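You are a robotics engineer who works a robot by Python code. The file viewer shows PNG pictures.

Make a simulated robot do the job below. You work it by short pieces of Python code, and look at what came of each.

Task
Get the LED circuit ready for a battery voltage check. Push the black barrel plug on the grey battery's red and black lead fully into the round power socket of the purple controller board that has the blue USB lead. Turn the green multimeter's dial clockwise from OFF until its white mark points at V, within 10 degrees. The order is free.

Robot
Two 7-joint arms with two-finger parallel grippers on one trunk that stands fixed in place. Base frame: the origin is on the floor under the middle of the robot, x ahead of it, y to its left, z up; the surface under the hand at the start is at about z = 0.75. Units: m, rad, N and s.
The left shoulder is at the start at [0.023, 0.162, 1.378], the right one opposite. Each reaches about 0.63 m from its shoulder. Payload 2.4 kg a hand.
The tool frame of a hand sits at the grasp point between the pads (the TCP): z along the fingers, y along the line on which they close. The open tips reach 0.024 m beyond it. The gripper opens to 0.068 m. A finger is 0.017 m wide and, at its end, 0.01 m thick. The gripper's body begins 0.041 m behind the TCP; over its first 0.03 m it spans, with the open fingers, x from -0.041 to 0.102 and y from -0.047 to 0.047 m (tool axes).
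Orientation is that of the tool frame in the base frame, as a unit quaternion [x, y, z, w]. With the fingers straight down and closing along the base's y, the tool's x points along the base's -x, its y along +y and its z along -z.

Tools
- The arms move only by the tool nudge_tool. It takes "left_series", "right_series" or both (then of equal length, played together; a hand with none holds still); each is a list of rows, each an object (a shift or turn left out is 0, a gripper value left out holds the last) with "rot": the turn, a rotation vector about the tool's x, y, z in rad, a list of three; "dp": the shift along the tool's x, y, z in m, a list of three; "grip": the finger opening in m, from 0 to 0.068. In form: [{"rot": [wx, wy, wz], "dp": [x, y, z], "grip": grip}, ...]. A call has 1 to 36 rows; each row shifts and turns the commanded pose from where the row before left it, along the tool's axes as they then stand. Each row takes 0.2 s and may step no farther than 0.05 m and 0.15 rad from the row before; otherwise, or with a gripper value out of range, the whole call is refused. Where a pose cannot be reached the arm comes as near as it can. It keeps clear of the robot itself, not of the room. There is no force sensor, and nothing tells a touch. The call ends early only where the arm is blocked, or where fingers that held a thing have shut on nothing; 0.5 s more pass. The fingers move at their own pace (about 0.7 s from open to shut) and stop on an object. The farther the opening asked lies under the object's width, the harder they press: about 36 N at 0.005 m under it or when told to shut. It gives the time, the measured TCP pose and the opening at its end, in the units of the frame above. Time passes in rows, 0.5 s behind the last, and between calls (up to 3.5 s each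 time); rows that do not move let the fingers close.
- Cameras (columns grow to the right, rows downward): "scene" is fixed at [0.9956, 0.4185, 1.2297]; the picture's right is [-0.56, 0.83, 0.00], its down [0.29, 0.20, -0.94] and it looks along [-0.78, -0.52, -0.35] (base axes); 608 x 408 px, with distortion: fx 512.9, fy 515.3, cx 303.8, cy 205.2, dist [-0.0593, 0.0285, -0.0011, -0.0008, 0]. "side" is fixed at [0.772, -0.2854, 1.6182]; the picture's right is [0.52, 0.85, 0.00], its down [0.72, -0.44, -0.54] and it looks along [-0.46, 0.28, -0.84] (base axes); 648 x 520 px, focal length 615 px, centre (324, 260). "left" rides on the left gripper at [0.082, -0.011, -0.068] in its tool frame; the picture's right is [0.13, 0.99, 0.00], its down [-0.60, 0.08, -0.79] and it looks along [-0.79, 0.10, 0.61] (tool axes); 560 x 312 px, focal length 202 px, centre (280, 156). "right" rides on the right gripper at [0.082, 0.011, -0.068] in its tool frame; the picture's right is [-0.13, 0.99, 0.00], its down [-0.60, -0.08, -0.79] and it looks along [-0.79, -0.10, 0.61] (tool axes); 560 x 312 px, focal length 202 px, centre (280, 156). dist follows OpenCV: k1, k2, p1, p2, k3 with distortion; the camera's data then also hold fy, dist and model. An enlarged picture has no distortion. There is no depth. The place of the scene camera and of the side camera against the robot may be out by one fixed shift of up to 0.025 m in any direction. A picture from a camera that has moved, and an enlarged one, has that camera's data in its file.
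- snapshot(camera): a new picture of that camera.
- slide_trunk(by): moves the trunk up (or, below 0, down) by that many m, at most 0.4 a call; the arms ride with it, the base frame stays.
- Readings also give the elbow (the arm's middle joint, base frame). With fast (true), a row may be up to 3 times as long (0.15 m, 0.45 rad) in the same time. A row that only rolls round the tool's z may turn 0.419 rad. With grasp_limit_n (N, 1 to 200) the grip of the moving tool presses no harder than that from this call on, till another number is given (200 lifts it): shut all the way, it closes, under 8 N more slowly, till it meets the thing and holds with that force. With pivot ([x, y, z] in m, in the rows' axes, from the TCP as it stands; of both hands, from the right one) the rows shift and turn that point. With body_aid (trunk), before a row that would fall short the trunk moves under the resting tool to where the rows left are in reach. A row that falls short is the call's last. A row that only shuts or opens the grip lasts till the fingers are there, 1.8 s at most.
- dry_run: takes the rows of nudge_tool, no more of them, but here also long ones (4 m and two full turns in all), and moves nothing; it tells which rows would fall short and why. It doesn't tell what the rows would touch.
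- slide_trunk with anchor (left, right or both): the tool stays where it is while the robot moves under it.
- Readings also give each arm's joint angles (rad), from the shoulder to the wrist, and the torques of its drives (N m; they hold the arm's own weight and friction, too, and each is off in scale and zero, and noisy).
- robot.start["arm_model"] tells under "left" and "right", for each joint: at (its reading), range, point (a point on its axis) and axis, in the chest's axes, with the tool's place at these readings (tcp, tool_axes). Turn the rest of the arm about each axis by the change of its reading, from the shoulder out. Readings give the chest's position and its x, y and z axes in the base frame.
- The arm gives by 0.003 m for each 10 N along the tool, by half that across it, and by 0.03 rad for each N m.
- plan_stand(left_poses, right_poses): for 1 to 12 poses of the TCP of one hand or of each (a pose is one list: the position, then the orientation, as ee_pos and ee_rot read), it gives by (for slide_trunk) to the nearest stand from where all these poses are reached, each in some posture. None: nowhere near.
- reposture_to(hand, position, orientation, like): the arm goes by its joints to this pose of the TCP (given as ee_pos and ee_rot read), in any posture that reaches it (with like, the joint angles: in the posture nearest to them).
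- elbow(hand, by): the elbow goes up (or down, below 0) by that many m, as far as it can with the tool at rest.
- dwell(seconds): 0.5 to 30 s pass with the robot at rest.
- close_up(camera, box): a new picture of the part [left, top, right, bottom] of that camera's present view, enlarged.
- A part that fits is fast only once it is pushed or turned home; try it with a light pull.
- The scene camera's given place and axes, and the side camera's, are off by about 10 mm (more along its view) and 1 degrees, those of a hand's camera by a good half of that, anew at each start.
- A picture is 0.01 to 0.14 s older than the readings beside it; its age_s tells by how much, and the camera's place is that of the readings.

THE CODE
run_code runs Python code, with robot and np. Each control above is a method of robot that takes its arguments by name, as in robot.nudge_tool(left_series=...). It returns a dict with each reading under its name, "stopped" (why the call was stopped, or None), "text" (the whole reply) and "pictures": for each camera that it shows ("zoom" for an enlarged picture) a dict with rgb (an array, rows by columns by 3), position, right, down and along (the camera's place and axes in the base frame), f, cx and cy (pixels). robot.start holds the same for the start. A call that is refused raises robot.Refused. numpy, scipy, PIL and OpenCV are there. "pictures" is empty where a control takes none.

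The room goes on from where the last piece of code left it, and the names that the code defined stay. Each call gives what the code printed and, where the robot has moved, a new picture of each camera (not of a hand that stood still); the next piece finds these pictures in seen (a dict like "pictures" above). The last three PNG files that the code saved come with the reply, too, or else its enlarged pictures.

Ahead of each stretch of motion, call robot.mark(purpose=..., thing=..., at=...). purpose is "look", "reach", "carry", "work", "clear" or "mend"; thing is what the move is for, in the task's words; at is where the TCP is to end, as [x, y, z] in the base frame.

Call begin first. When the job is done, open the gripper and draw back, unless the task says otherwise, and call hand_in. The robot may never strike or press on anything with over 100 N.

Request:
begin()

```text
The code runs in /workdir/runs/start0.
time_s: 0.0
left_ee_pos: [0.2659, 0.3083, 1.0352]
left_ee_rot: [-0.001, 1.0, 0.0, -0.001]
left_grip_width: 0.0678
left_joint angles: [-0.026, 0.834, -0.103, 1.777, 0.822, -1.595, 0.222]
left_joint torques: [3.56, 4.91, 2.5, 2.22, 0.05, 0.03, -0.06]
left_elbow: [0.0431, 0.337, 1.2157]
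right_ee_pos: [0.2504, -0.2098, 1.0806]
right_ee_rot: [-0.001, 1.0, -0.001, 0.001]
right_grip_width: 0.0681
right_joint angles: [0.197, 0.958, -0.518, 2.159, 0.916, -1.686, 0.768]
right_joint torques: [3.7, 4.39, 3.37, 2.11, 0.03, -0.01, 0.01]
right_elbow: [0.0756, -0.3496, 1.2366]
trunk travel left (down, up): [-0.591, 0.259]
chest position: [0.0063, -0.0001, 1.3781]
chest axes: [[0.9999, 0.0004, -0.0149], [-0.0004, 1.0, -0.0003], [0.0149, 0.0003, 0.9999]]
at 0 s; pictures: scene, right, left, side
```

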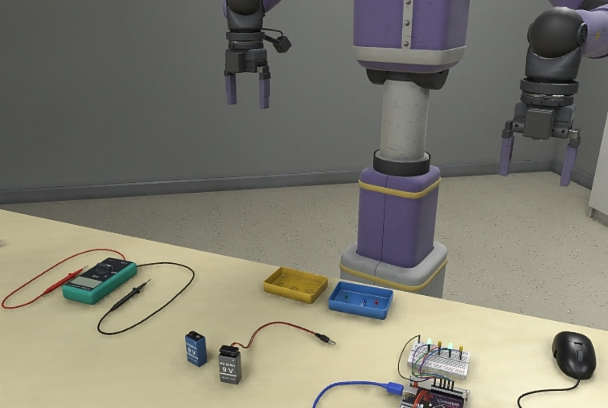

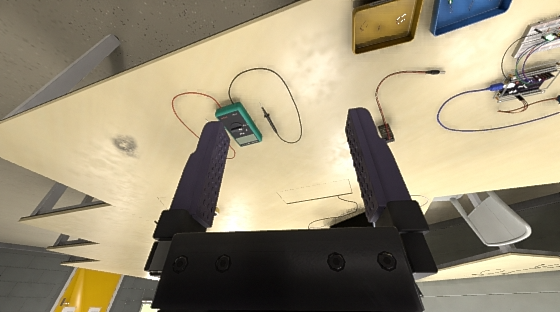

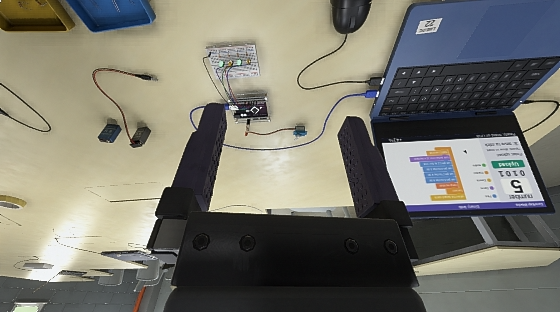

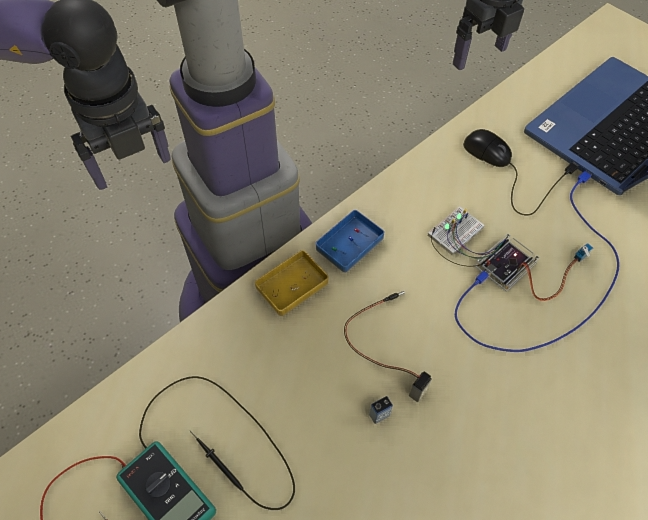

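```python
from PIL import Image
import json
print(robot.start.keys())
print(robot.start['arm_model'])
for k,p in robot.start['pictures'].items():
    print(k,{a:(b if a!='rgb' else b.shape) for a,b in p.items()})
Z={}
def zoom(cam,box,name):
    r=robot.close_up(camera=cam,box=box)
    p=r['pictures']['zoom']; Z[name]=p
    Image.fromarray(p['rgb']).save(name+'.png')
    print(name,{a:(b if a!='rgb' else b.shape) for a,b in p.items()})
    return p
zoom('side',[450,210,558,300],'s_board')
zoom('side',[340,255,448,345],'s_plug')
zoom('side',[105,430,213,520],'s_mm')
```

```text
dict_keys(['stopped', 'text', 'time_s', 'left_ee_pos', 'left_ee_rot', 'left_grip_width', 'left_joint angles', 'left_joint torques', 'left_elbow', 'right_ee_pos', 'right_ee_rot', 'right_grip_width', 'right_joint angles', 'right_joint torques', 'right_elbow', 'trunk travel left (down, up)', 'chest position', 'chest axes', 'pictures', 'arm_model'])
{'left': {'at': [-0.0267, 0.83444, -0.10263, 1.7764, 0.82222, -1.59471, 0.22096], 'range': [[-1.15192, 2.96706], [-0.40143, 2.56563], [-2.56563, 2.56563], [0.03491, 2.51327], [-2.86234, 2.86234], [-2.00713, 2.00713], [-3.00197, 3.00197]], 'point': [[0.0163, 0.1007, 0.0003], [0.0163, 0.1619, 0.0003], [0.0151, 0.2151, -0.0478], [0.0384, 0.3374, -0.1628], [0.1122, 0.3406, -0.1778], [0.2586, 0.3077, -0.1719], [0.2595, 0.3077, -0.2268]], 'axis': [[0.0, -1.0, -0.0003], [0.9997, 0.0, -0.0239], [0.0161, -0.7411, 0.6712], [-0.12, -0.6678, -0.7346], [-0.975, 0.2186, -0.0395], [-0.2186, -0.9758, -0.0037], [-0.0161, -0.0002, 0.9999]], 'slides': [False, False, False, False, False, False, False], 'tcp': [0.2613, 0.3078, -0.3378], 'tool_axes': [[-0.9999, -0.0005, -0.0161], [-0.0005, 1.0, 0.0002], [0.0161, 0.0002, -0.9999]]}, 'right': {'at': [0.1974, 0.95749, -0.51819, 2.15862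, 0.91665, -1.68564, 0.76812], 'range': [[-1.15192, 2.96706], [-0.40143, 2.56563], [-2.56563, 2.56563], [0.03491, 2.51327], [-2.86234, 2.86234], [-2.00713, 2.00713], [-3.00197, 3.00197]], 'point': [[0.0163, -0.1015, 0.0003], [0.0163, -0.1626, 0.0002], [0.0245, -0.2213, -0.0402], [0.0681, -0.3507, -0.1406], [0.1344, -0.3156, -0.1472], [0.2413, -0.2119, -0.1282], [0.2422, -0.2119, -0.1832]], 'axis': [[0.0, -1.0, -0.0003], [-0.98, 0.0, -0.1988], [0.1144, -0.8176, -0.5642], [0.3441, -0.5002, 0.7946], [0.712, 0.6907, 0.1264], [0.6951, -0.7188, 0.0123], [0.0171, -0.0005, -0.9999]], 'slides': [False, False, False, False, False, False, False], 'tcp': [0.2441, -0.212, -0.2942], 'tool_axes': [[-0.9999, -0.0007, -0.0171], [-0.0006, 1.0, -0.0005], [0.0171, -0.0005, -0.9999]]}}
scene {'position': array([0.9956, 0.4185, 1.2297]), 'right': array([-0.5584,  0.8296,  0.    ]), 'down': array([ 0.2913,  0.1961, -0.9363]), 'along': array([-0.7767, -0.5229, -0.3511]), 'f': 512.9, 'cx': 303.8, 'cy': 205.2, 'fy': 515.3, 'dist': array([-0.0593,  0.0285, -0.0011, -0.0008,  0.    ]), 'model': 'radial', 'age_s': 0.11, 'rgb': (408, 608, 3)}
right {'position': array([ 0.1642, -0.2   ,  1.1482]), 'right': array([ 1.306e-01,  9.915e-01, -1.000e-04]), 'down': array([ 0.6038, -0.0793,  0.7932]), 'along': array([ 0.7864, -0.1036, -0.609 ]), 'f': 202.4, 'cx': 280.0, 'cy': 156.0, 'age_s': 0.102, 'rgb': (312, 560, 3)}
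left {'position': array([0.1825, 0.2984, 1.105 ]), 'right': array([-0.1294,  0.9916, -0.0014]), 'down': array([0.6053, 0.08  , 0.792 ]), 'along': array([ 0.7853,  0.1016, -0.6106]), 'f': 202.4, 'cx': 280.0, 'cy': 156.0, 'age_s': 0.093, 'rgb': (312, 560, 3)}
side {'position': array([ 0.772 , -0.2854,  1.6182]), 'right': array([0.5197, 0.8543, 0.    ]), 'down': array([ 0.7217, -0.439 , -0.5352]), 'along': array([-0.4572,  0.2781, -0.8448]), 'f': 615.2, 'cx': 324.0, 'cy': 260.0, 'age_s': 0.113, 'rgb': (520, 648, 3)}
s_board {'position': array([ 0.772 , -0.2854,  1.6182]), 'right': array([0.5197, 0.8543, 0.    ]), 'down': array([ 0.7217, -0.439 , -0.5352]), 'along': array([-0.4572,  0.2781, -0.8448]), 'f': 3554.3, 'cx': -716.0, 'cy': 288.9, 'age_s': 0.113, 'rgb': (520, 648, 3)}
s_plug {'position': array([ 0.772 , -0.2854,  1.6182]), 'right': array([0.5197, 0.8543, 0.    ]), 'down': array([ 0.7217, -0.439 , -0.5352]), 'along': array([-0.4572,  0.2781, -0.8448]), 'f': 3554.3, 'cx': -80.4, 'cy': 28.9, 'age_s': 0.113, 'rgb': (520, 648, 3)}
s_mm {'position': array([ 0.772 , -0.2854,  1.6182]), 'right': array([0.5197, 0.8543, 0.    ]), 'down': array([ 0.7217, -0.439 , -0.5352]), 'along': array([-0.4572,  0.2781, -0.8448]), 'f': 3554.3, 'cx': 1277.3, 'cy': -982.2, 'age_s': 0.113, 'rgb': (520, 648, 3)}
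at 0 s; pictures: s_board.png, s_plug.png, s_mm.png
```

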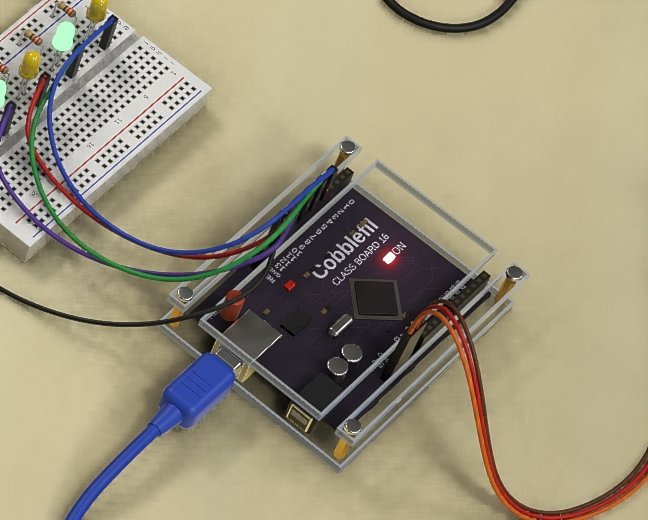

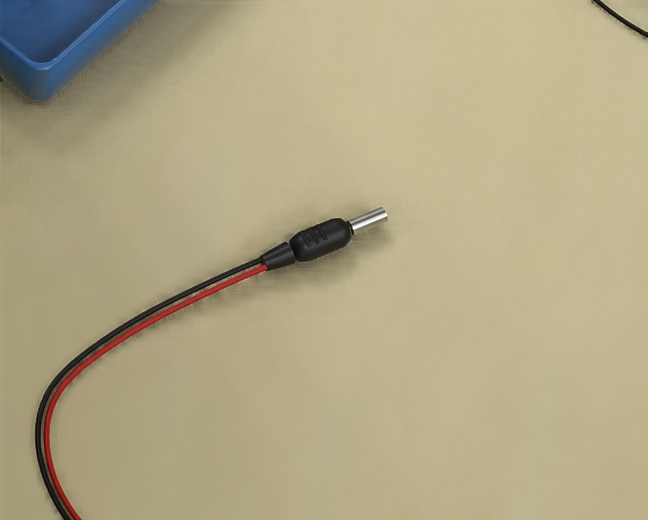

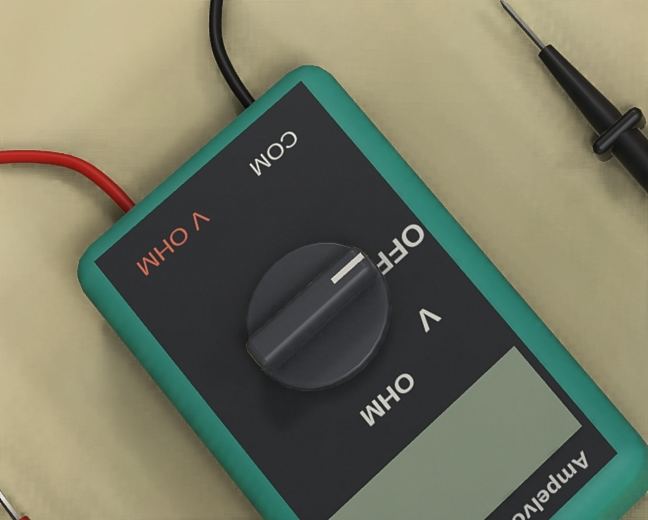

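```python
zoom('scene',[385,340,486,408],'c_board')
zoom('scene',[270,305,371,373],'c_plug')
zoom('scene',[50,245,151,313],'c_mm')
```

```text
c_board {'position': array([0.9956, 0.4185, 1.2297]), 'right': array([-0.5584,  0.8296,  0.    ]), 'down': array([ 0.2913,  0.1961, -0.9363]), 'along': array([-0.7767, -0.5229, -0.3511]), 'f': 2986.9, 'cx': -473.7, 'cy': -786.6, 'age_s': 0.11, 'rgb': (410, 608, 3)}
c_plug {'position': array([0.9956, 0.4185, 1.2297]), 'right': array([-0.5584,  0.8296,  0.    ]), 'down': array([ 0.2913,  0.1961, -0.9363]), 'along': array([-0.7767, -0.5229, -0.3511]), 'f': 3055.0, 'cx': 203.3, 'cy': -593.6, 'age_s': 0.11, 'rgb': (410, 608, 3)}
c_mm {'position': array([0.9956, 0.4185, 1.2297]), 'right': array([-0.5584,  0.8296,  0.    ]), 'down': array([ 0.2913,  0.1961, -0.9363]), 'along': array([-0.7767, -0.5229, -0.3511]), 'f': 3000.3, 'cx': 1506.1, 'cy': -230.9, 'age_s': 0.11, 'rgb': (410, 608, 3)}
at 0 s; pictures: c_board.png, c_plug.png, c_mm.png
```

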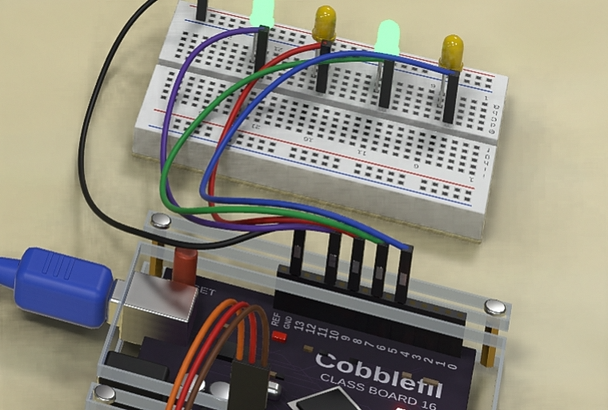

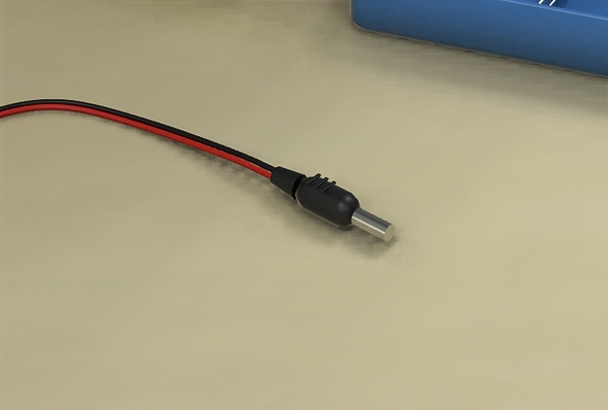

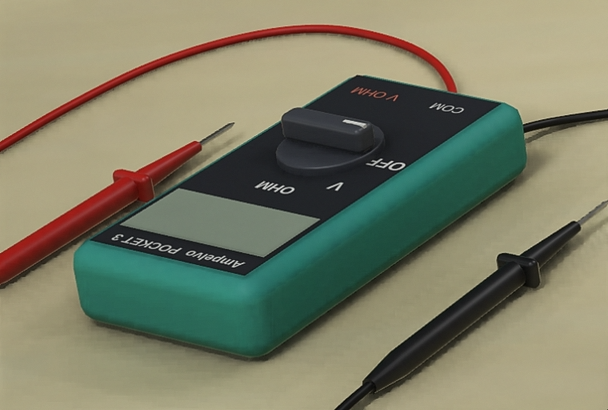

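```python
zoom('left',[200,80,293,132],'l_board')
zoom('right',[467,55,560,107],'r_board')
zoom('right',[195,98,288,150],'r_mm')
```

```text
l_board {'position': array([0.1825, 0.2984, 1.105 ]), 'right': array([-0.1294,  0.9916, -0.0014]), 'down': array([0.6053, 0.08  , 0.792 ]), 'along': array([ 0.7853,  0.1016, -0.6106]), 'f': 1214.2, 'cx': 481.0, 'cy': 456.0, 'age_s': 0.093, 'rgb': (312, 560, 3)}
r_board {'position': array([ 0.1642, -0.2   ,  1.1482]), 'right': array([ 1.306e-01,  9.915e-01, -1.000e-04]), 'down': array([ 0.6038, -0.0793,  0.7932]), 'along': array([ 0.7864, -0.1036, -0.609 ]), 'f': 1214.2, 'cx': -1120.0, 'cy': 606.0, 'age_s': 0.102, 'rgb': (312, 560, 3)}
r_mm {'position': array([ 0.1642, -0.2   ,  1.1482]), 'right': array([ 1.306e-01,  9.915e-01, -1.000e-04]), 'down': array([ 0.6038, -0.0793,  0.7932]), 'along': array([ 0.7864, -0.1036, -0.609 ]), 'f': 1214.2, 'cx': 511.0, 'cy': 348.0, 'age_s': 0.102, 'rgb': (312, 560, 3)}
at 0 s; pictures: l_board.png, r_board.png, r_mm.png
```

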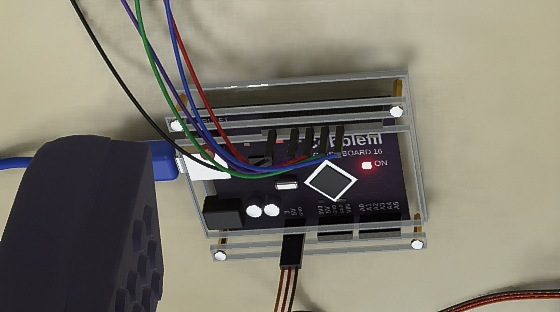

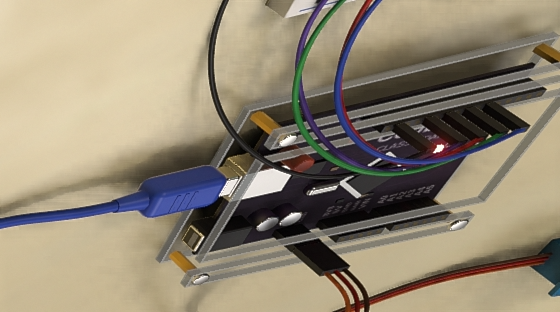

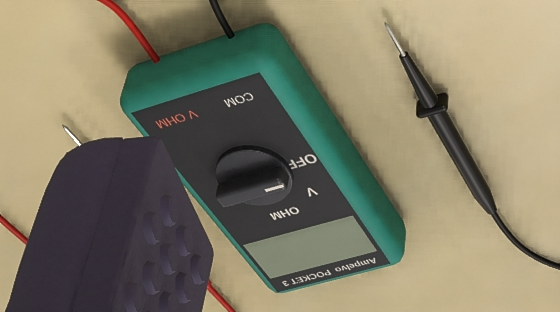

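```python
zoom('left',[85,50,178,102],'l_plug')
zoom('right',[375,45,468,97],'r_plug')
zoom('side',[345,345,453,435],'s_bat')
```

```text
l_plug {'position': array([0.1825, 0.2984, 1.105 ]), 'right': array([-0.1294,  0.9916, -0.0014]), 'down': array([0.6053, 0.08  , 0.792 ]), 'along': array([ 0.7853,  0.1016, -0.6106]), 'f': 1214.2, 'cx': 1171.0, 'cy': 636.0, 'age_s': 0.093, 'rgb': (312, 560, 3)}
r_plug {'position': array([ 0.1642, -0.2   ,  1.1482]), 'right': array([ 1.306e-01,  9.915e-01, -1.000e-04]), 'down': array([ 0.6038, -0.0793,  0.7932]), 'along': array([ 0.7864, -0.1036, -0.609 ]), 'f': 1214.2, 'cx': -569.0, 'cy': 666.0, 'age_s': 0.102, 'rgb': (312, 560, 3)}
s_bat {'position': array([ 0.772 , -0.2854,  1.6182]), 'right': array([0.5197, 0.8543, 0.    ]), 'down': array([ 0.7217, -0.439 , -0.5352]), 'along': array([-0.4572,  0.2781, -0.8448]), 'f': 3554.3, 'cx': -109.3, 'cy': -491.1, 'age_s': 0.113, 'rgb': (520, 648, 3)}
at 0 s; pictures: l_plug.png, r_plug.png, s_bat.png
```

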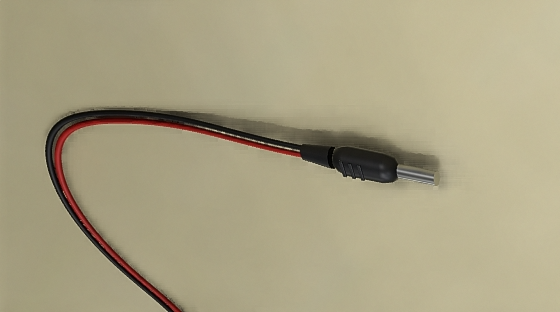

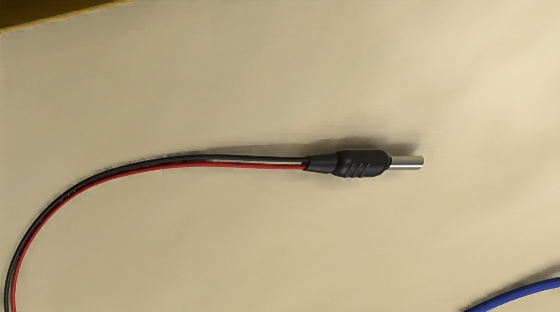

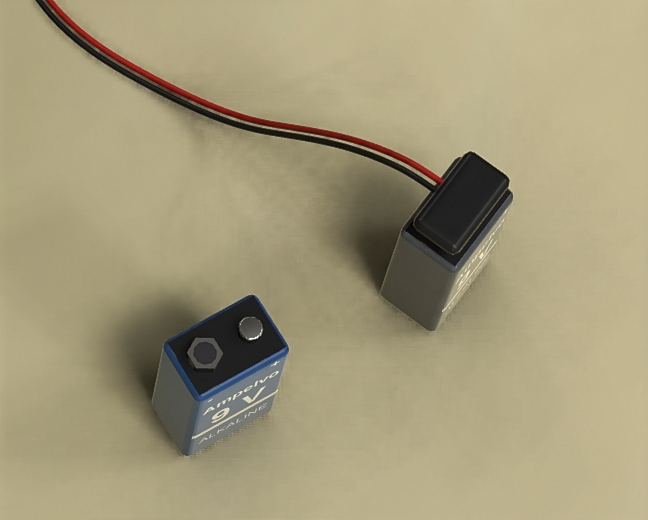

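```python
np.set_printoptions(precision=4,suppress=True,linewidth=150)
from scipy.spatial.transform import Rotation as R
def ray(p,u,v):
    d=np.array(p['along'])+np.array(p['right'])*(u-p['cx'])/p['f']+np.array(p['down'])*(v-p['cy'])/p.get('fy',p['f'])
    return np.array(p['position']),d/np.linalg.norm(d)
def proj(p,X):
    d=np.array(X)-p['position']
    z=d@p['along']
    return np.array([p['cx']+p['f']*(d@p['right'])/z,p['cy']+p.get('fy',p['f'])*(d@p['down'])/z])
def tri(obs,verbose=True):
    A=np.zeros((3,3));b=np.zeros(3);rs=[]
    for n,u,v in obs:
        o,d=ray(Z[n],u,v);M=np.eye(3)-np.outer(d,d);A+=M;b+=M@o;rs.append((o,M))
    X=np.linalg.solve(A,b)
    if verbose: print(X,[round(float(np.linalg.norm(M@(X-o)))*1000,1) for o,M in rs])
    return X
def onz(n,u,v,z):
    o,d=ray(Z[n],u,v);return o+d*(z-o[2])/d[2]
OBS={
'tip':[('s_plug',386,213),('c_plug',390,232),('l_plug',437,179),('r_plug',424,163)],
'neck':[('s_plug',351,227),('c_plug',355,216),('l_plug',398,172),('r_plug',390,163)],
'tail':[('s_plug',264,263),('c_plug',273,175),('l_plug',302,152),('r_plug',306,164)],
'scrA':[('s_board',185,292),('c_board',161,219),('l_board',177,125),('r_board',288,139)],
'scrB':[('s_board',348,147),('c_board',495,306),('l_board',397,111)],
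'scrC':[('s_board',516,272),('l_board',418,243),('r_board',458,225)],
'scrD':[('s_board',353,425),('c_board',105,394),('l_board',220,255),('r_board',200,278)],
'led':[('s_board',389,258),('l_board',367,166),('r_board',440,148)],
'V':[('s_mm',429,320),('c_mm',334,186),('r_mm',312,192)],
'mk':[('s_mm',347,268),('c_mm',355,123),('r_mm',274,188)],
'lcd1':[('s_mm',514,346),('c_mm',320,218),('r_mm',352,216)],
'lcd2':[('s_mm',582,425),('c_mm',263,257),('r_mm',376,251)],
'pan1':[('s_mm',301,81),('c_mm',501,103),('r_mm',260,72)],
'pan2':[('s_mm',94,262),('c_mm',356,75),('r_mm',131,112)],
}
for k,o in OBS.items():
    print(k,end=' ');tri(o)
```

```text
tip [0.4252 0.0919 0.7595] [14.5, 0.4, 4.9, 11.7]
neck [0.4241 0.0808 0.7594] [14.3, 0.5, 4.7, 11.6]
tail [0.421  0.0536 0.7591] [14.1, 0.2, 4.7, 11.3]
scrA [0.4463 0.2252 0.7725] [14.0, 1.5, 5.3, 11.2]
scrB [0.4299 0.296  0.7656] [9.0, 2.7, 7.8]
scrC [0.4882 0.3086 0.7744] [13.7, 6.3, 10.9]
scrD [0.5044 0.2372 0.7719] [13.6, 1.8, 5.1, 11.4]
led [0.4623 0.288  0.765 ] [14.6, 6.1, 11.1]
V [ 0.5175 -0.3431  0.7824] [11.9, 2.9, 11.1]
mk [ 0.5013 -0.3532  0.7944] [11.8, 3.3, 10.8]
lcd1 [ 0.5328 -0.329   0.7831] [11.9, 2.9, 10.8]
lcd2 [ 0.5561 -0.3234  0.7829] [11.7, 2.7, 10.6]
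pan1 [ 0.4522 -0.3464  0.7821] [12.1, 3.4, 11.3]
pan2 [ 0.466  -0.4034  0.7816] [11.6, 3.8, 11.1]
at 0 s; pictures: none, as the robot has not moved
```

```python
R0=R.from_quat([0,1,0,0])
def ori(yaw,tilt=0,roll=0):
    # yaw about base z; tilt>0: fingers lean toward the hand's forward (-tool x); roll about tool x
    return R.from_euler('z',yaw,degrees=True)*R0*R.from_euler('y',-tilt,degrees=True)*R.from_euler('x',roll,degrees=True)
def pose(p,r): return [float(x) for x in p]+[float(x) for x in r.as_quat()]
print(ori(0,30).as_matrix())
def ps(l=None,r=None):
    kw={}
    if l: kw['left_poses']=l
    if r: kw['right_poses']=r
    try:
        o=robot.plan_stand(**kw);return o['text']
    except robot.Refused as e: return 'REF '+str(e)
for yaw in (103,-77):
  for t in (0,20,40,60,-20,-40):
    print('L sock',yaw,t,ps(l=[pose([0.495,0.215,0.78],ori(yaw,t))]))
    print('R sock',yaw,t,ps(r=[pose([0.495,0.215,0.78],ori(yaw,t))]))
for yaw in (103,58,-77,-122):
    print('R dial',yaw,ps(r=[pose([0.50,-0.362,0.81],ori(yaw,0))]))
```

```text
[[-0.866  0.     0.5  ]
 [ 0.     1.     0.   ]
 [-0.5    0.    -0.866]]
L sock 103 0 by: -0.5
R sock 103 0 by: None
L sock 103 20 by: -0.5
R sock 103 20 by: None
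L sock 103 40 by: -0.5
R sock 103 40 by: None
L sock 103 60 by: None
R sock 103 60 by: None
L sock 103 -20 by: -0.5
R sock 103 -20 by: None
L sock 103 -40 by: -0.5
R sock 103 -40 by: None
L sock -77 0 by: -0.5
R sock -77 0 by: None
L sock -77 20 by: -0.5
R sock -77 20 by: None
L sock -77 40 by: -0.5
R sock -77 40 by: None
L sock -77 60 by: -0.5
R sock -77 60 by: None
L sock -77 -20 by: -0.5
R sock -77 -20 by: None
L sock -77 -40 by: -0.5
R sock -77 -40 by: None
R dial 103 by: None
R dial 58 by: None
R dial -77 by: None
R dial -122 by: None
at 0 s; pictures: scene, side
```

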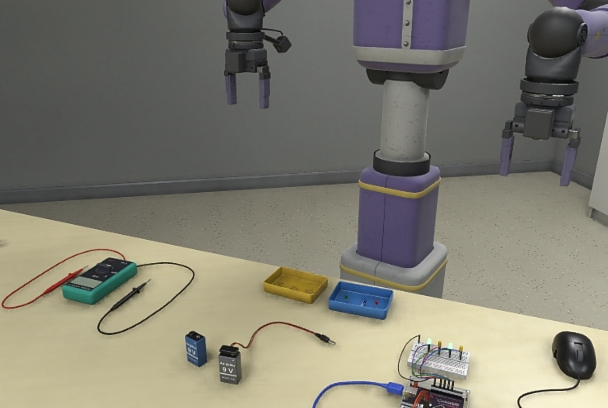

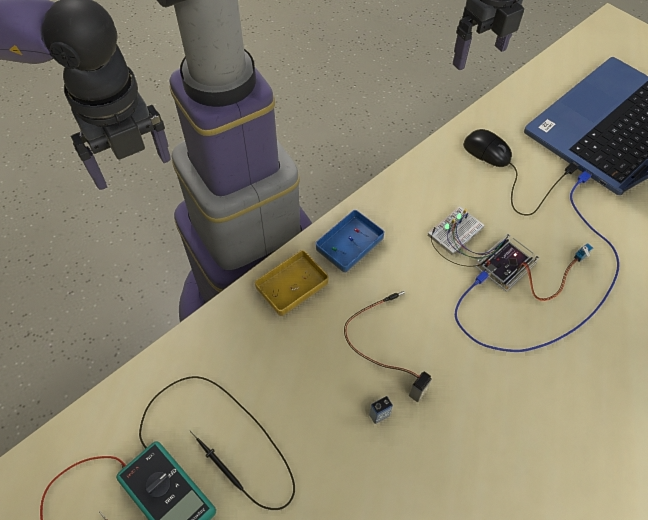

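```python
zoom('side',[65,105,180,200],'s_rg')
zoom('side',[435,0,543,90],'s_lg')
zoom('scene',[470,100,608,193],'c_lg')
```

```text
s_rg {'position': array([ 0.772 , -0.2854,  1.6182]), 'right': array([0.5197, 0.8543, 0.    ]), 'down': array([ 0.7217, -0.439 , -0.5352]), 'along': array([-0.4572,  0.2781, -0.8448]), 'f': 3367.2, 'cx': 1426.9, 'cy': 848.4, 'age_s': 0.113, 'rgb': (520, 648, 3)}
s_lg {'position': array([ 0.772 , -0.2854,  1.6182]), 'right': array([0.5197, 0.8543, 0.    ]), 'down': array([ 0.7217, -0.439 , -0.5352]), 'along': array([-0.4572,  0.2781, -0.8448]), 'f': 3554.3, 'cx': -629.3, 'cy': 1502.2, 'age_s': 0.113, 'rgb': (520, 648, 3)}
c_lg {'position': array([0.9956, 0.4185, 1.2297]), 'right': array([-0.5584,  0.8296,  0.    ]), 'down': array([ 0.2913,  0.1961, -0.9363]), 'along': array([-0.7767, -0.5229, -0.3511]), 'f': 2177.2, 'cx': -710.4, 'cy': 456.7, 'age_s': 0.11, 'rgb': (410, 608, 3)}
at 0 s; pictures: s_rg.png, s_lg.png, c_lg.png
```

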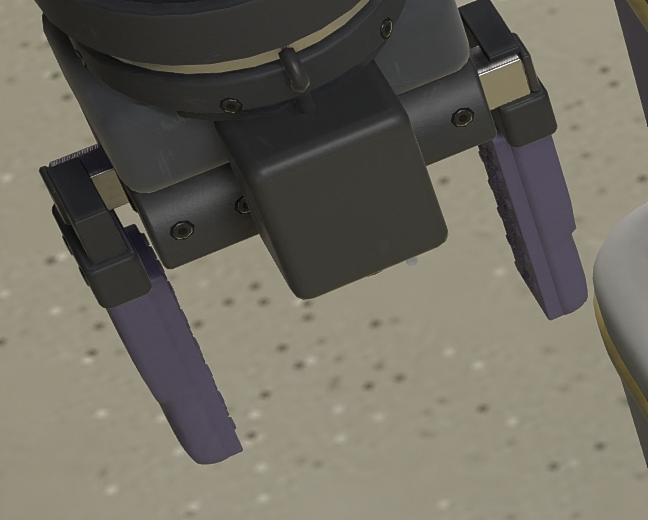

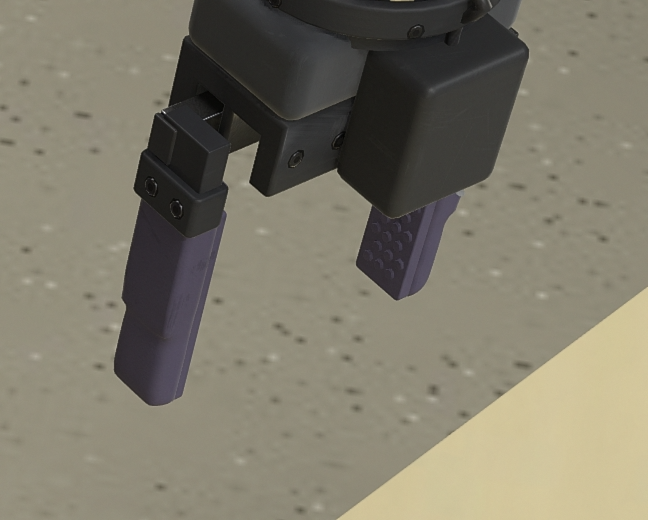

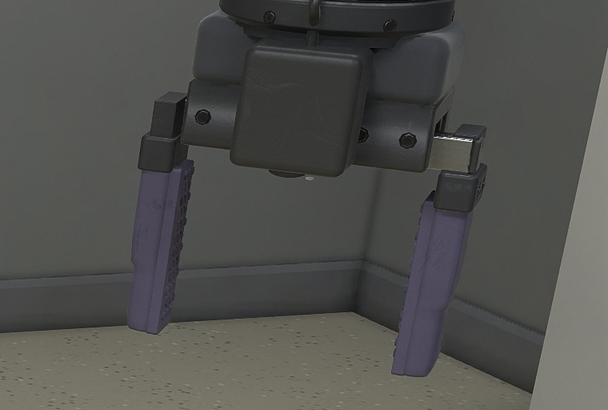

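```python
zoom('scene',[195,45,303,117],'c_rg')
zoom('left',[175,90,395,212],'l_fg')
zoom('right',[170,90,390,212],'r_fg')
```

```text
c_rg {'position': array([0.9956, 0.4185, 1.2297]), 'right': array([-0.5584,  0.8296,  0.    ]), 'down': array([ 0.2913,  0.1961, -0.9363]), 'along': array([-0.7767, -0.5229, -0.3511]), 'f': 2868.2, 'cx': 612.1, 'cy': 899.3, 'age_s': 0.11, 'rgb': (410, 608, 3)}
l_fg {'position': array([0.1825, 0.2984, 1.105 ]), 'right': array([-0.1294,  0.9916, -0.0014]), 'down': array([0.6053, 0.08  , 0.792 ]), 'along': array([ 0.7853,  0.1016, -0.6106]), 'f': 515.1, 'cx': 267.3, 'cy': 168.7, 'age_s': 0.093, 'rgb': (312, 560, 3)}
r_fg {'position': array([ 0.1642, -0.2   ,  1.1482]), 'right': array([ 0.1306,  0.9915, -0.0001]), 'down': array([ 0.6038, -0.0793,  0.7932]), 'along': array([ 0.7864, -0.1036, -0.609 ]), 'f': 515.1, 'cx': 280.0, 'cy': 168.7, 'age_s': 0.102, 'rgb': (312, 560, 3)}
at 0 s; pictures: c_rg.png, l_fg.png, r_fg.png
```

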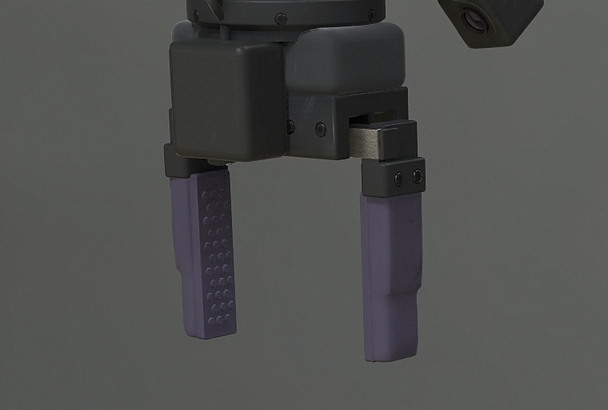

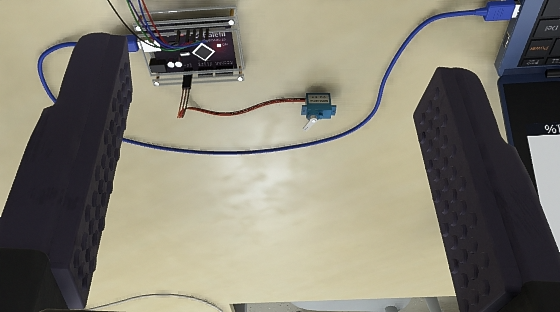

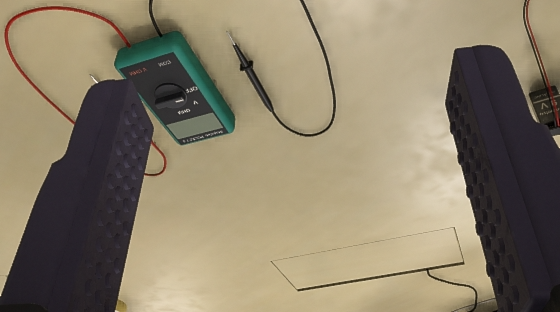

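```python
from scipy.optimize import least_squares
S=robot.start
AM=S['arm_model']
def fk(h,q,allp=False):
    m=AM[h];Rm=np.eye(3);t=np.zeros(3);pts=[]
    for i in range(7):
        a=np.array(m['axis'][i]);a/=np.linalg.norm(a);p=np.array(m['point'][i])
        pts.append(Rm@p+t)
        Ri=R.from_rotvec(a*(q[i]-m['at'][i])).as_matrix()
        t=Rm@(p-Ri@p)+t;Rm=Rm@Ri
    P=Rm@np.array(m['tcp'])+t;A=Rm@np.array(m['tool_axes']).T
    return (P,A,pts) if allp else (P,A)
def fkb(h,st):
    C=np.array(st['chest axes']).T;c=np.array(st['chest position'])
    P,A=fk(h,st[h+'_joint angles']);return C@P+c,C@A
for h in ('left','right'):
    P,A=fkb(h,S);print(h,P,S[h+'_ee_pos'])
    p=S['pictures'][h];Rt=R.from_quat(S[h+'_ee_rot']).as_matrix()
    print(Rt.T@(p['position']-np.array(S[h+'_ee_pos'])),Rt.T@p['right'],Rt.T@p['down'],Rt.T@p['along'])
# nominal hand camera frames: looks at a point on the tool axis
def nomcam(h):
    s=-1 if h=='left' else 1
    pos=np.array([0.082,0.0108*s,-0.068])
    al=np.array([-0.786,-0.1030*s,0.6098]);al/=np.linalg.norm(al)
    ri=np.cross(al,[0,0,1.]);ri/=np.linalg.norm(ri)
    dn=np.cross(al,ri)
    return pos,np.array([ri,dn,al]).T
print(nomcam('left'),nomcam('right'))
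def camR(p):
    return R.from_matrix(np.array([p['right'],p['down'],p['along']]).T).as_matrix()
def tool_from_cam(h,p):
    pos,Rc=nomcam(h);Rt=camR(p)@Rc.T
    return np.array(p['position'])-Rt@pos,Rt
for h in ('left','right'):
    P,A=tool_from_cam(h,S['pictures'][h]);print(h,P,R.from_matrix(A).as_quat(),S[h+'_ee_rot'])
```

```text
left [0.2626 0.3074 1.0365] [0.2659, 0.3083, 1.0352]
[ 0.0836 -0.0097 -0.0696] [0.1274 0.9919 0.0017] [-0.6039  0.0788 -0.7932] [-0.7867  0.1     0.609 ]
right [ 0.246  -0.2123  1.0804] [0.2504, -0.2098, 1.0806]
[ 0.086   0.0098 -0.0678] [-0.1326  0.9912 -0.0016] [-0.6052 -0.0821 -0.7918] [-0.785  -0.104   0.6108]
(array([ 0.082 , -0.0108, -0.068 ]), array([[ 0.1299, -0.6046, -0.7859],
       [ 0.9915,  0.0792,  0.103 ],
       [-0.    , -0.7926,  0.6097]])) (array([ 0.082 ,  0.0108, -0.068 ]), array([[-0.1299, -0.6046, -0.7859],
       [ 0.9915, -0.0792, -0.103 ],
       [ 0.    , -0.7926,  0.6097]]))
left [0.2644 0.3091 1.0369] [ 0.0003  1.     -0.0007 -0.0005] [-0.001, 1.0, 0.0, -0.001]
right [ 0.2463 -0.2109  1.0803] [ 0.0003  1.     -0.0001  0.0005] [-0.001, 1.0, -0.001, 0.001]
at 0 s; pictures: none, as the robot has not moved
```

```python
CAM={'s':'side','c':'scene','l':'left','r':'right'}
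# states: hand poses (from the cameras' places) for each rest
ST={0:{h:tool_from_cam(h,S['pictures'][h]) for h in ('left','right')}}
ZS={n:0 for n in Z}
GR={0:{'left':0.068,'right':0.068}}
# finger corner obs: (picture, hand, sx, sy, u, v)
FO=[('s_lg','left',1,1,356,263),('s_lg','left',-1,1,397,300),('s_lg','left',-1,-1,183,397),
('c_lg','left',-1,-1,158,334),('c_lg','left',1,-1,170,321),('c_lg','left',-1,1,391,373),
('l_fg','left',1,-1,127,36),('l_fg','left',-1,-1,132,84),('l_fg','left',1,1,438,68),('l_fg','left',-1,1,414,110),
('s_rg','right',-1,-1,243,450),('s_rg','right',-1,1,551,320),
('c_rg','right',-1,-1,205,339),('c_rg','right',1,-1,237,333),('c_rg','right',-1,1,365,360),
('r_fg','right',1,-1,132,80),('r_fg','right',-1,-1,154,126),('r_fg','right',1,1,455,49),('r_fg','right',-1,1,445,102)]
cams=['side','scene','left','right']
def corr(p,d):
    Rc=camR(p);Rn=Rc@R.from_rotvec(d[3:6]).as_matrix()
    q={k:p[k] for k in ('f','cx','cy')}
    q['position']=np.array(p['position'])+Rc@d[:3];q['right'],q['down'],q['along']=Rn.T
    if len(d)>6:q['f']=q['f']*(1+d[6])
    return q
def BA(verbose=True):
    keys=list(OBS);X0=[tri(OBS[k],False) for k in keys]
    def unpack(x):
        return {c:x[7*i:7*i+7] for i,c in enumerate(cams)},x[28:31],x[31:].reshape(-1,3)
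    def res(x,lab=None):
        D,fg,X=unpack(x);r=[]
        C={n:corr(Z[n],D[CAM[n[0]]]) for n in Z}
        for k,Xi in zip(keys,X):
            for n,u,v in OBS[k]:
                e=(proj(C[n],Xi)-[u,v]);r+=list(e/1.5)
                if lab is not None: lab.append((k,n,e))
        for n,h,sx,sy,u,v in FO:
            P,A=ST[ZS[n]][h]
            Xi=P+A@np.array([sx*(0.0085+fg[0]),sy*(GR[ZS[n]][h]/2+fg[1]),0.024+fg[2]])
            e=(proj(C[n],Xi)-[u,v]);r+=list(e/(2 if n[0] in 'lr' else 4))
            if lab is not None: lab.append((h+str((sx,sy)),n,e))
        for c in cams:
            sp,sr=(0.018,0.017) if c in('side','scene') else (0.005,0.01)
            r+=list(D[c][:3]/sp)+list(D[c][3:6]/sr)+[D[c][6]/0.005]
        r+=list(fg/0.0007)
        return np.array(r)
    x0=np.concatenate([np.zeros(31),np.ravel(X0)])
    s=least_squares(res,x0,x_scale=0.001,loss='soft_l1',f_scale=2)
    D,fg,X=unpack(s.x);lab=[];res(s.x,lab)
    if verbose:
        for c in cams:print(c,D[c])
        print('fg',fg,'cost',s.cost)
        for k,Xi in zip(keys,X):print(k,Xi)
        for l in lab:
            if np.linalg.norm(l[2])>2.5:print(l)
    return D,fg,dict(zip(keys,X))
D,FG,PT=BA()
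```

```text
side [ 0.0072 -0.005   0.0103  0.002   0.0095  0.0011  0.0015]
scene [ 0.0048 -0.0013  0.0058 -0.0075 -0.0026 -0.001   0.0005]
left [-0.0036 -0.0012  0.0017 -0.003   0.0005  0.0072  0.001 ]
right [-0.0022 -0.0047  0.0055  0.0011 -0.0037 -0.0078 -0.0001]
fg [-0.0009  0.0007 -0.0002] cost 14.674517032952672
tip [0.4255 0.0955 0.7568]
neck [0.4243 0.0844 0.7567]
tail [0.4212 0.0574 0.7565]
scrA [0.4473 0.2279 0.7699]
scrB [0.4329 0.3    0.77  ]
scrC [0.4908 0.312  0.7696]
scrD [0.5051 0.2397 0.7696]
led [0.4645 0.2916 0.7603]
V [ 0.5153 -0.3353  0.7793]
mk [ 0.4991 -0.3453  0.7912]
lcd1 [ 0.5305 -0.3214  0.7798]
lcd2 [ 0.5537 -0.3159  0.7796]
pan1 [ 0.4506 -0.3384  0.7792]
pan2 [ 0.464  -0.3946  0.779 ]
('left(1, 1)', 's_lg', array([1.5784, 3.2634]))
('left(-1, -1)', 's_lg', array([-0.5991, -2.4693]))
('left(-1, -1)', 'l_fg', array([0.5006, 2.7655]))
('left(1, 1)', 'l_fg', array([-0.5092, -2.7545]))
('right(-1, 1)', 's_rg', array([-2.9295, -0.7536]))
('right(1, -1)', 'c_rg', array([-2.6451,  1.3856]))
at 0 s; pictures: none, as the robot has not moved
```

```python
def C(n): return corr(Z[n],D[CAM[n[0]]])
def tric(obs,verbose=True):
    A=np.zeros((3,3));b=np.zeros(3);rs=[]
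    for n,u,v in obs:
        o,d=ray(C(n),u,v);M=np.eye(3)-np.outer(d,d);A+=M;b+=M@o;rs.append((o,M))
    X=np.linalg.solve(A,b)
    if verbose: print(X,[round(float(np.linalg.norm(M@(X-o)))*1000,1) for o,M in rs])
    return X
def onz(n,u,v,z):
    o,d=ray(C(n),u,v);return o+d*(z-o[2])/d[2]
import cv2
def crop(n,box,k,out,pts=(),gamma=1.0,grid=10):
    im=Z[n]['rgb'][box[1]:box[3],box[0]:box[2]]
    im=(255*(im/255.)**gamma).astype(np.uint8)
    im=cv2.resize(im,None,fx=k,fy=k,interpolation=cv2.INTER_CUBIC).copy()
    for x in range(-(-box[0]//grid)*grid,box[2],grid):
        X=int((x-box[0])*k);cv2.line(im,(X,0),(X,8),(255,255,0),1);cv2.putText(im,str(x),(X-12,20),0,0.38,(255,255,0),1)
    for y in range(-(-box[1]//grid)*grid,box[3],grid):
        Y=int((y-box[1])*k);cv2.line(im,(0,Y),(8,Y),(255,255,0),1);cv2.putText(im,str(y),(10,Y+4),0,0.38,(255,255,0),1)
    for X in pts:
        u,v=proj(C(n),X) if len(X)==3 else X
        cv2.circle(im,(int((u-box[0])*k),int((v-box[1])*k)),2,(0,255,255),-1)
    Image.fromarray(im).save(out)
def ortho(n,c,half,z,out,res=0.0002,gamma=1):
    N=int(2*half/res);g=(np.arange(N)+.5)*res-half
    X=c[0]-g[:,None]+0*g[None,:];Y=c[1]-g[None,:]+0*g[:,None]
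    p=C(n);d=np.stack([X,Y,np.full_like(X,z)],-1)-p['position']
    u=p['cx']+p['f']*(d@p['right'])/(d@p['along']);v=p['cy']+p['f']*(d@p['down'])/(d@p['along'])
    im=cv2.remap(Z[n]['rgb'],(u-.5).astype('f4'),(v-.5).astype('f4'),cv2.INTER_CUBIC)
    im=(255*(im/255.)**gamma).astype(np.uint8)
    if out: Image.fromarray(im).save(out)
    return im
crop('s_board',[260,360,380,460],7,'a.png',gamma=0.7)
crop('r_board',[160,195,260,285],8,'b.png',gamma=0.7)
ortho('s_mm',[0.497,-0.355],0.06,0.7793,'c.png',gamma=0.6,res=0.00015)
zt=0.751
print('bat',onz('s_bat',433,330,zt),onz('s_bat',381,292,zt),onz('s_bat',440,185,zt+0.05))
print('blue',onz('s_bat',187,456,zt))
```

```text
bat [0.5824 0.0069 0.751 ] [0.5675 0.0016 0.751 ] [0.5648 0.0135 0.801 ]
blue [ 0.5766 -0.0636  0.751 ]
at 0 s; pictures: a.png, b.png, c.png
```

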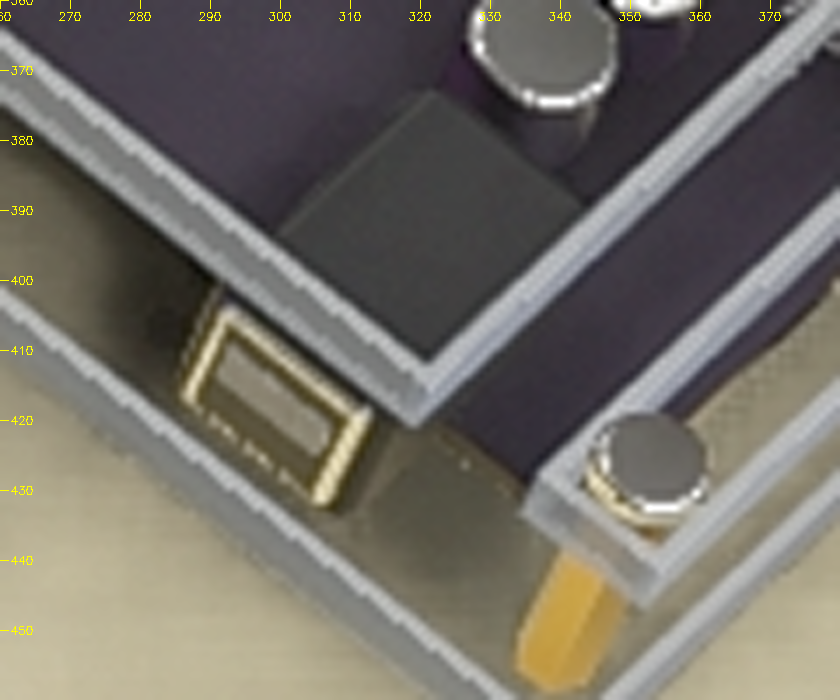

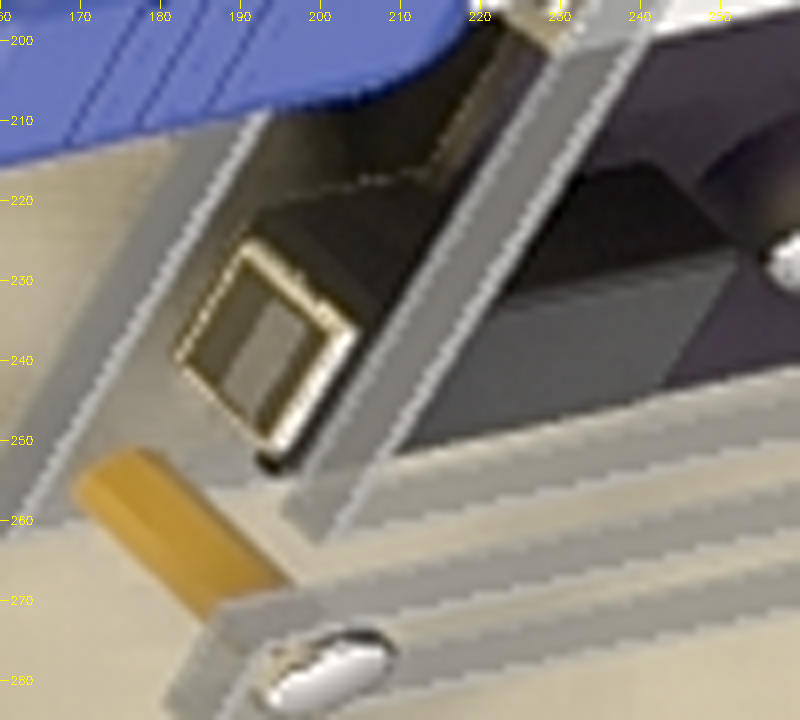

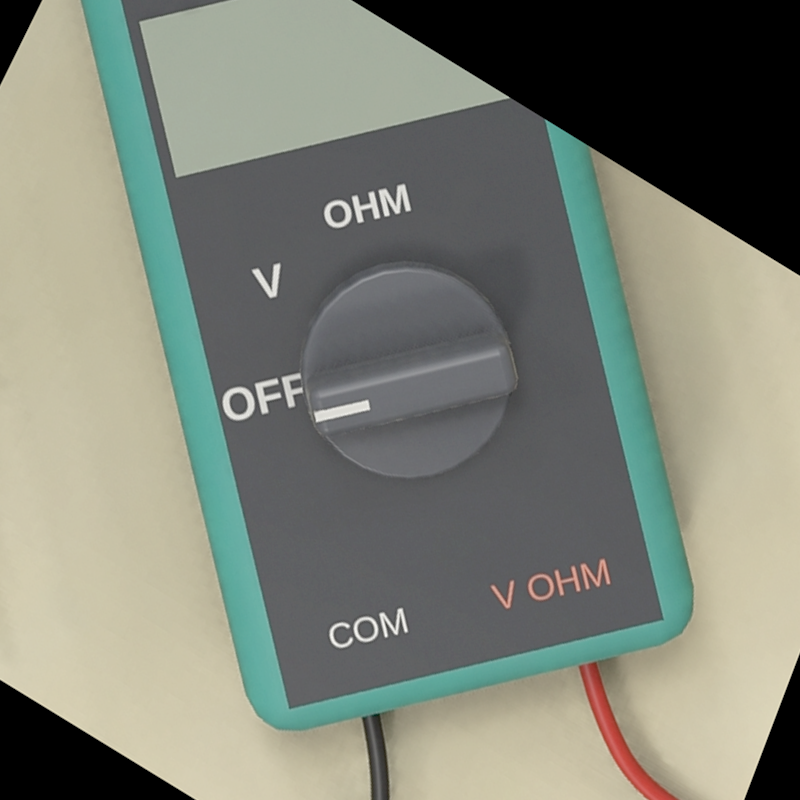

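```python
OBS.update({
'kTL':[('s_board',292.5,405),('r_board',203.5,236.5)],
'kTR':[('s_board',312,419),('r_board',194.5,251)],
'kBR':[('s_board',306,431.5),('r_board',182.5,239.5)],
'kBL':[('s_board',287,417),('r_board',191,225.5)],
'kRL':[('s_board',321.5,373),('r_board',252.5,225.8)]})
for k in ('kTL','kTR','kBR','kBL','kRL'): print(k,end=' ');tric(OBS[k])
for h in ('left','right'):
    for q4 in (0.035,0.1,0.2,0.3,0.4,0.5,0.6,0.8,1.0):
        q=np.array(AM[h]['at']);q[3]=q4
        P,A,pts=fk(h,q,True);print(h,q4,round(np.linalg.norm(pts[5]-pts[1]),4),round(np.linalg.norm(P-pts[5]),4))
for x in (0.40,0.44,0.46,0.47,0.48,0.49,0.50,0.505,0.51,0.52,0.53):
    print(x,ps(l=[pose([x,0.218,0.782],ori(-78.7,0))]),ps(l=[pose([x,0.21,0.782],ori(-78.7,-20))]))
for t in (15,20,25,30,35,40,45):
    print(t,ps(r=[pose([0.495,-0.356,0.803],ori(y,t)) for y in (13.4,-9,-31.6)]))
crop('c_plug',[260,150,410,260],6,'a.png',gamma=0.6)
crop('l_plug',[295,120,455,210],6,'b.png',gamma=0.6)
crop('s_plug',[250,185,410,290],6,'c.png',gamma=0.6)
```

```text
kTL [0.4896 0.2329 0.7648] [0.2, 0.2]
kTR [0.496  0.2344 0.7648] [0.0, 0.0]
kBR [0.496  0.2344 0.758 ] [0.0, 0.0]
kBL [0.4897 0.2329 0.7581] [0.0, 0.0]
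kRL [0.4862 0.246  0.7656] [0.1, 0.1]
left 0.035 0.4609 0.1659
left 0.1 0.4621 0.1659
left 0.2 0.4629 0.1659
left 0.3 0.4627 0.1659
left 0.4 0.4613 0.1659
left 0.5 0.4587 0.1659
left 0.6 0.455 0.1659
left 0.8 0.4441 0.1659
left 1.0 0.4289 0.1659
right 0.035 0.4608 0.166
right 0.1 0.462 0.166
right 0.2 0.4629 0.166
right 0.3 0.4626 0.166
right 0.4 0.4612 0.166
right 0.5 0.4586 0.166
right 0.6 0.4549 0.166
right 0.8 0.4441 0.166
right 1.0 0.4288 0.166
0.4 by: -0.4 by: -0.4
0.44 by: -0.5 by: -0.5
0.46 by: -0.5 by: -0.5
0.47 by: -0.5 by: -0.5
0.48 by: -0.5 by: -0.5
0.49 by: -0.5 by: -0.5
0.5 by: -0.5 by: -0.5
0.505 by: -0.5 by: -0.5
0.51 by: -0.5 by: -0.5
0.52 by: None by: None
0.53 by: None by: None
15 by: -0.5
20 by: -0.5
25 by: -0.5
30 by: -0.5
35 by: -0.5
40 by: -0.5
45 by: -0.5
at 0 s; pictures: scene, side, a.png, b.png, c.png
```

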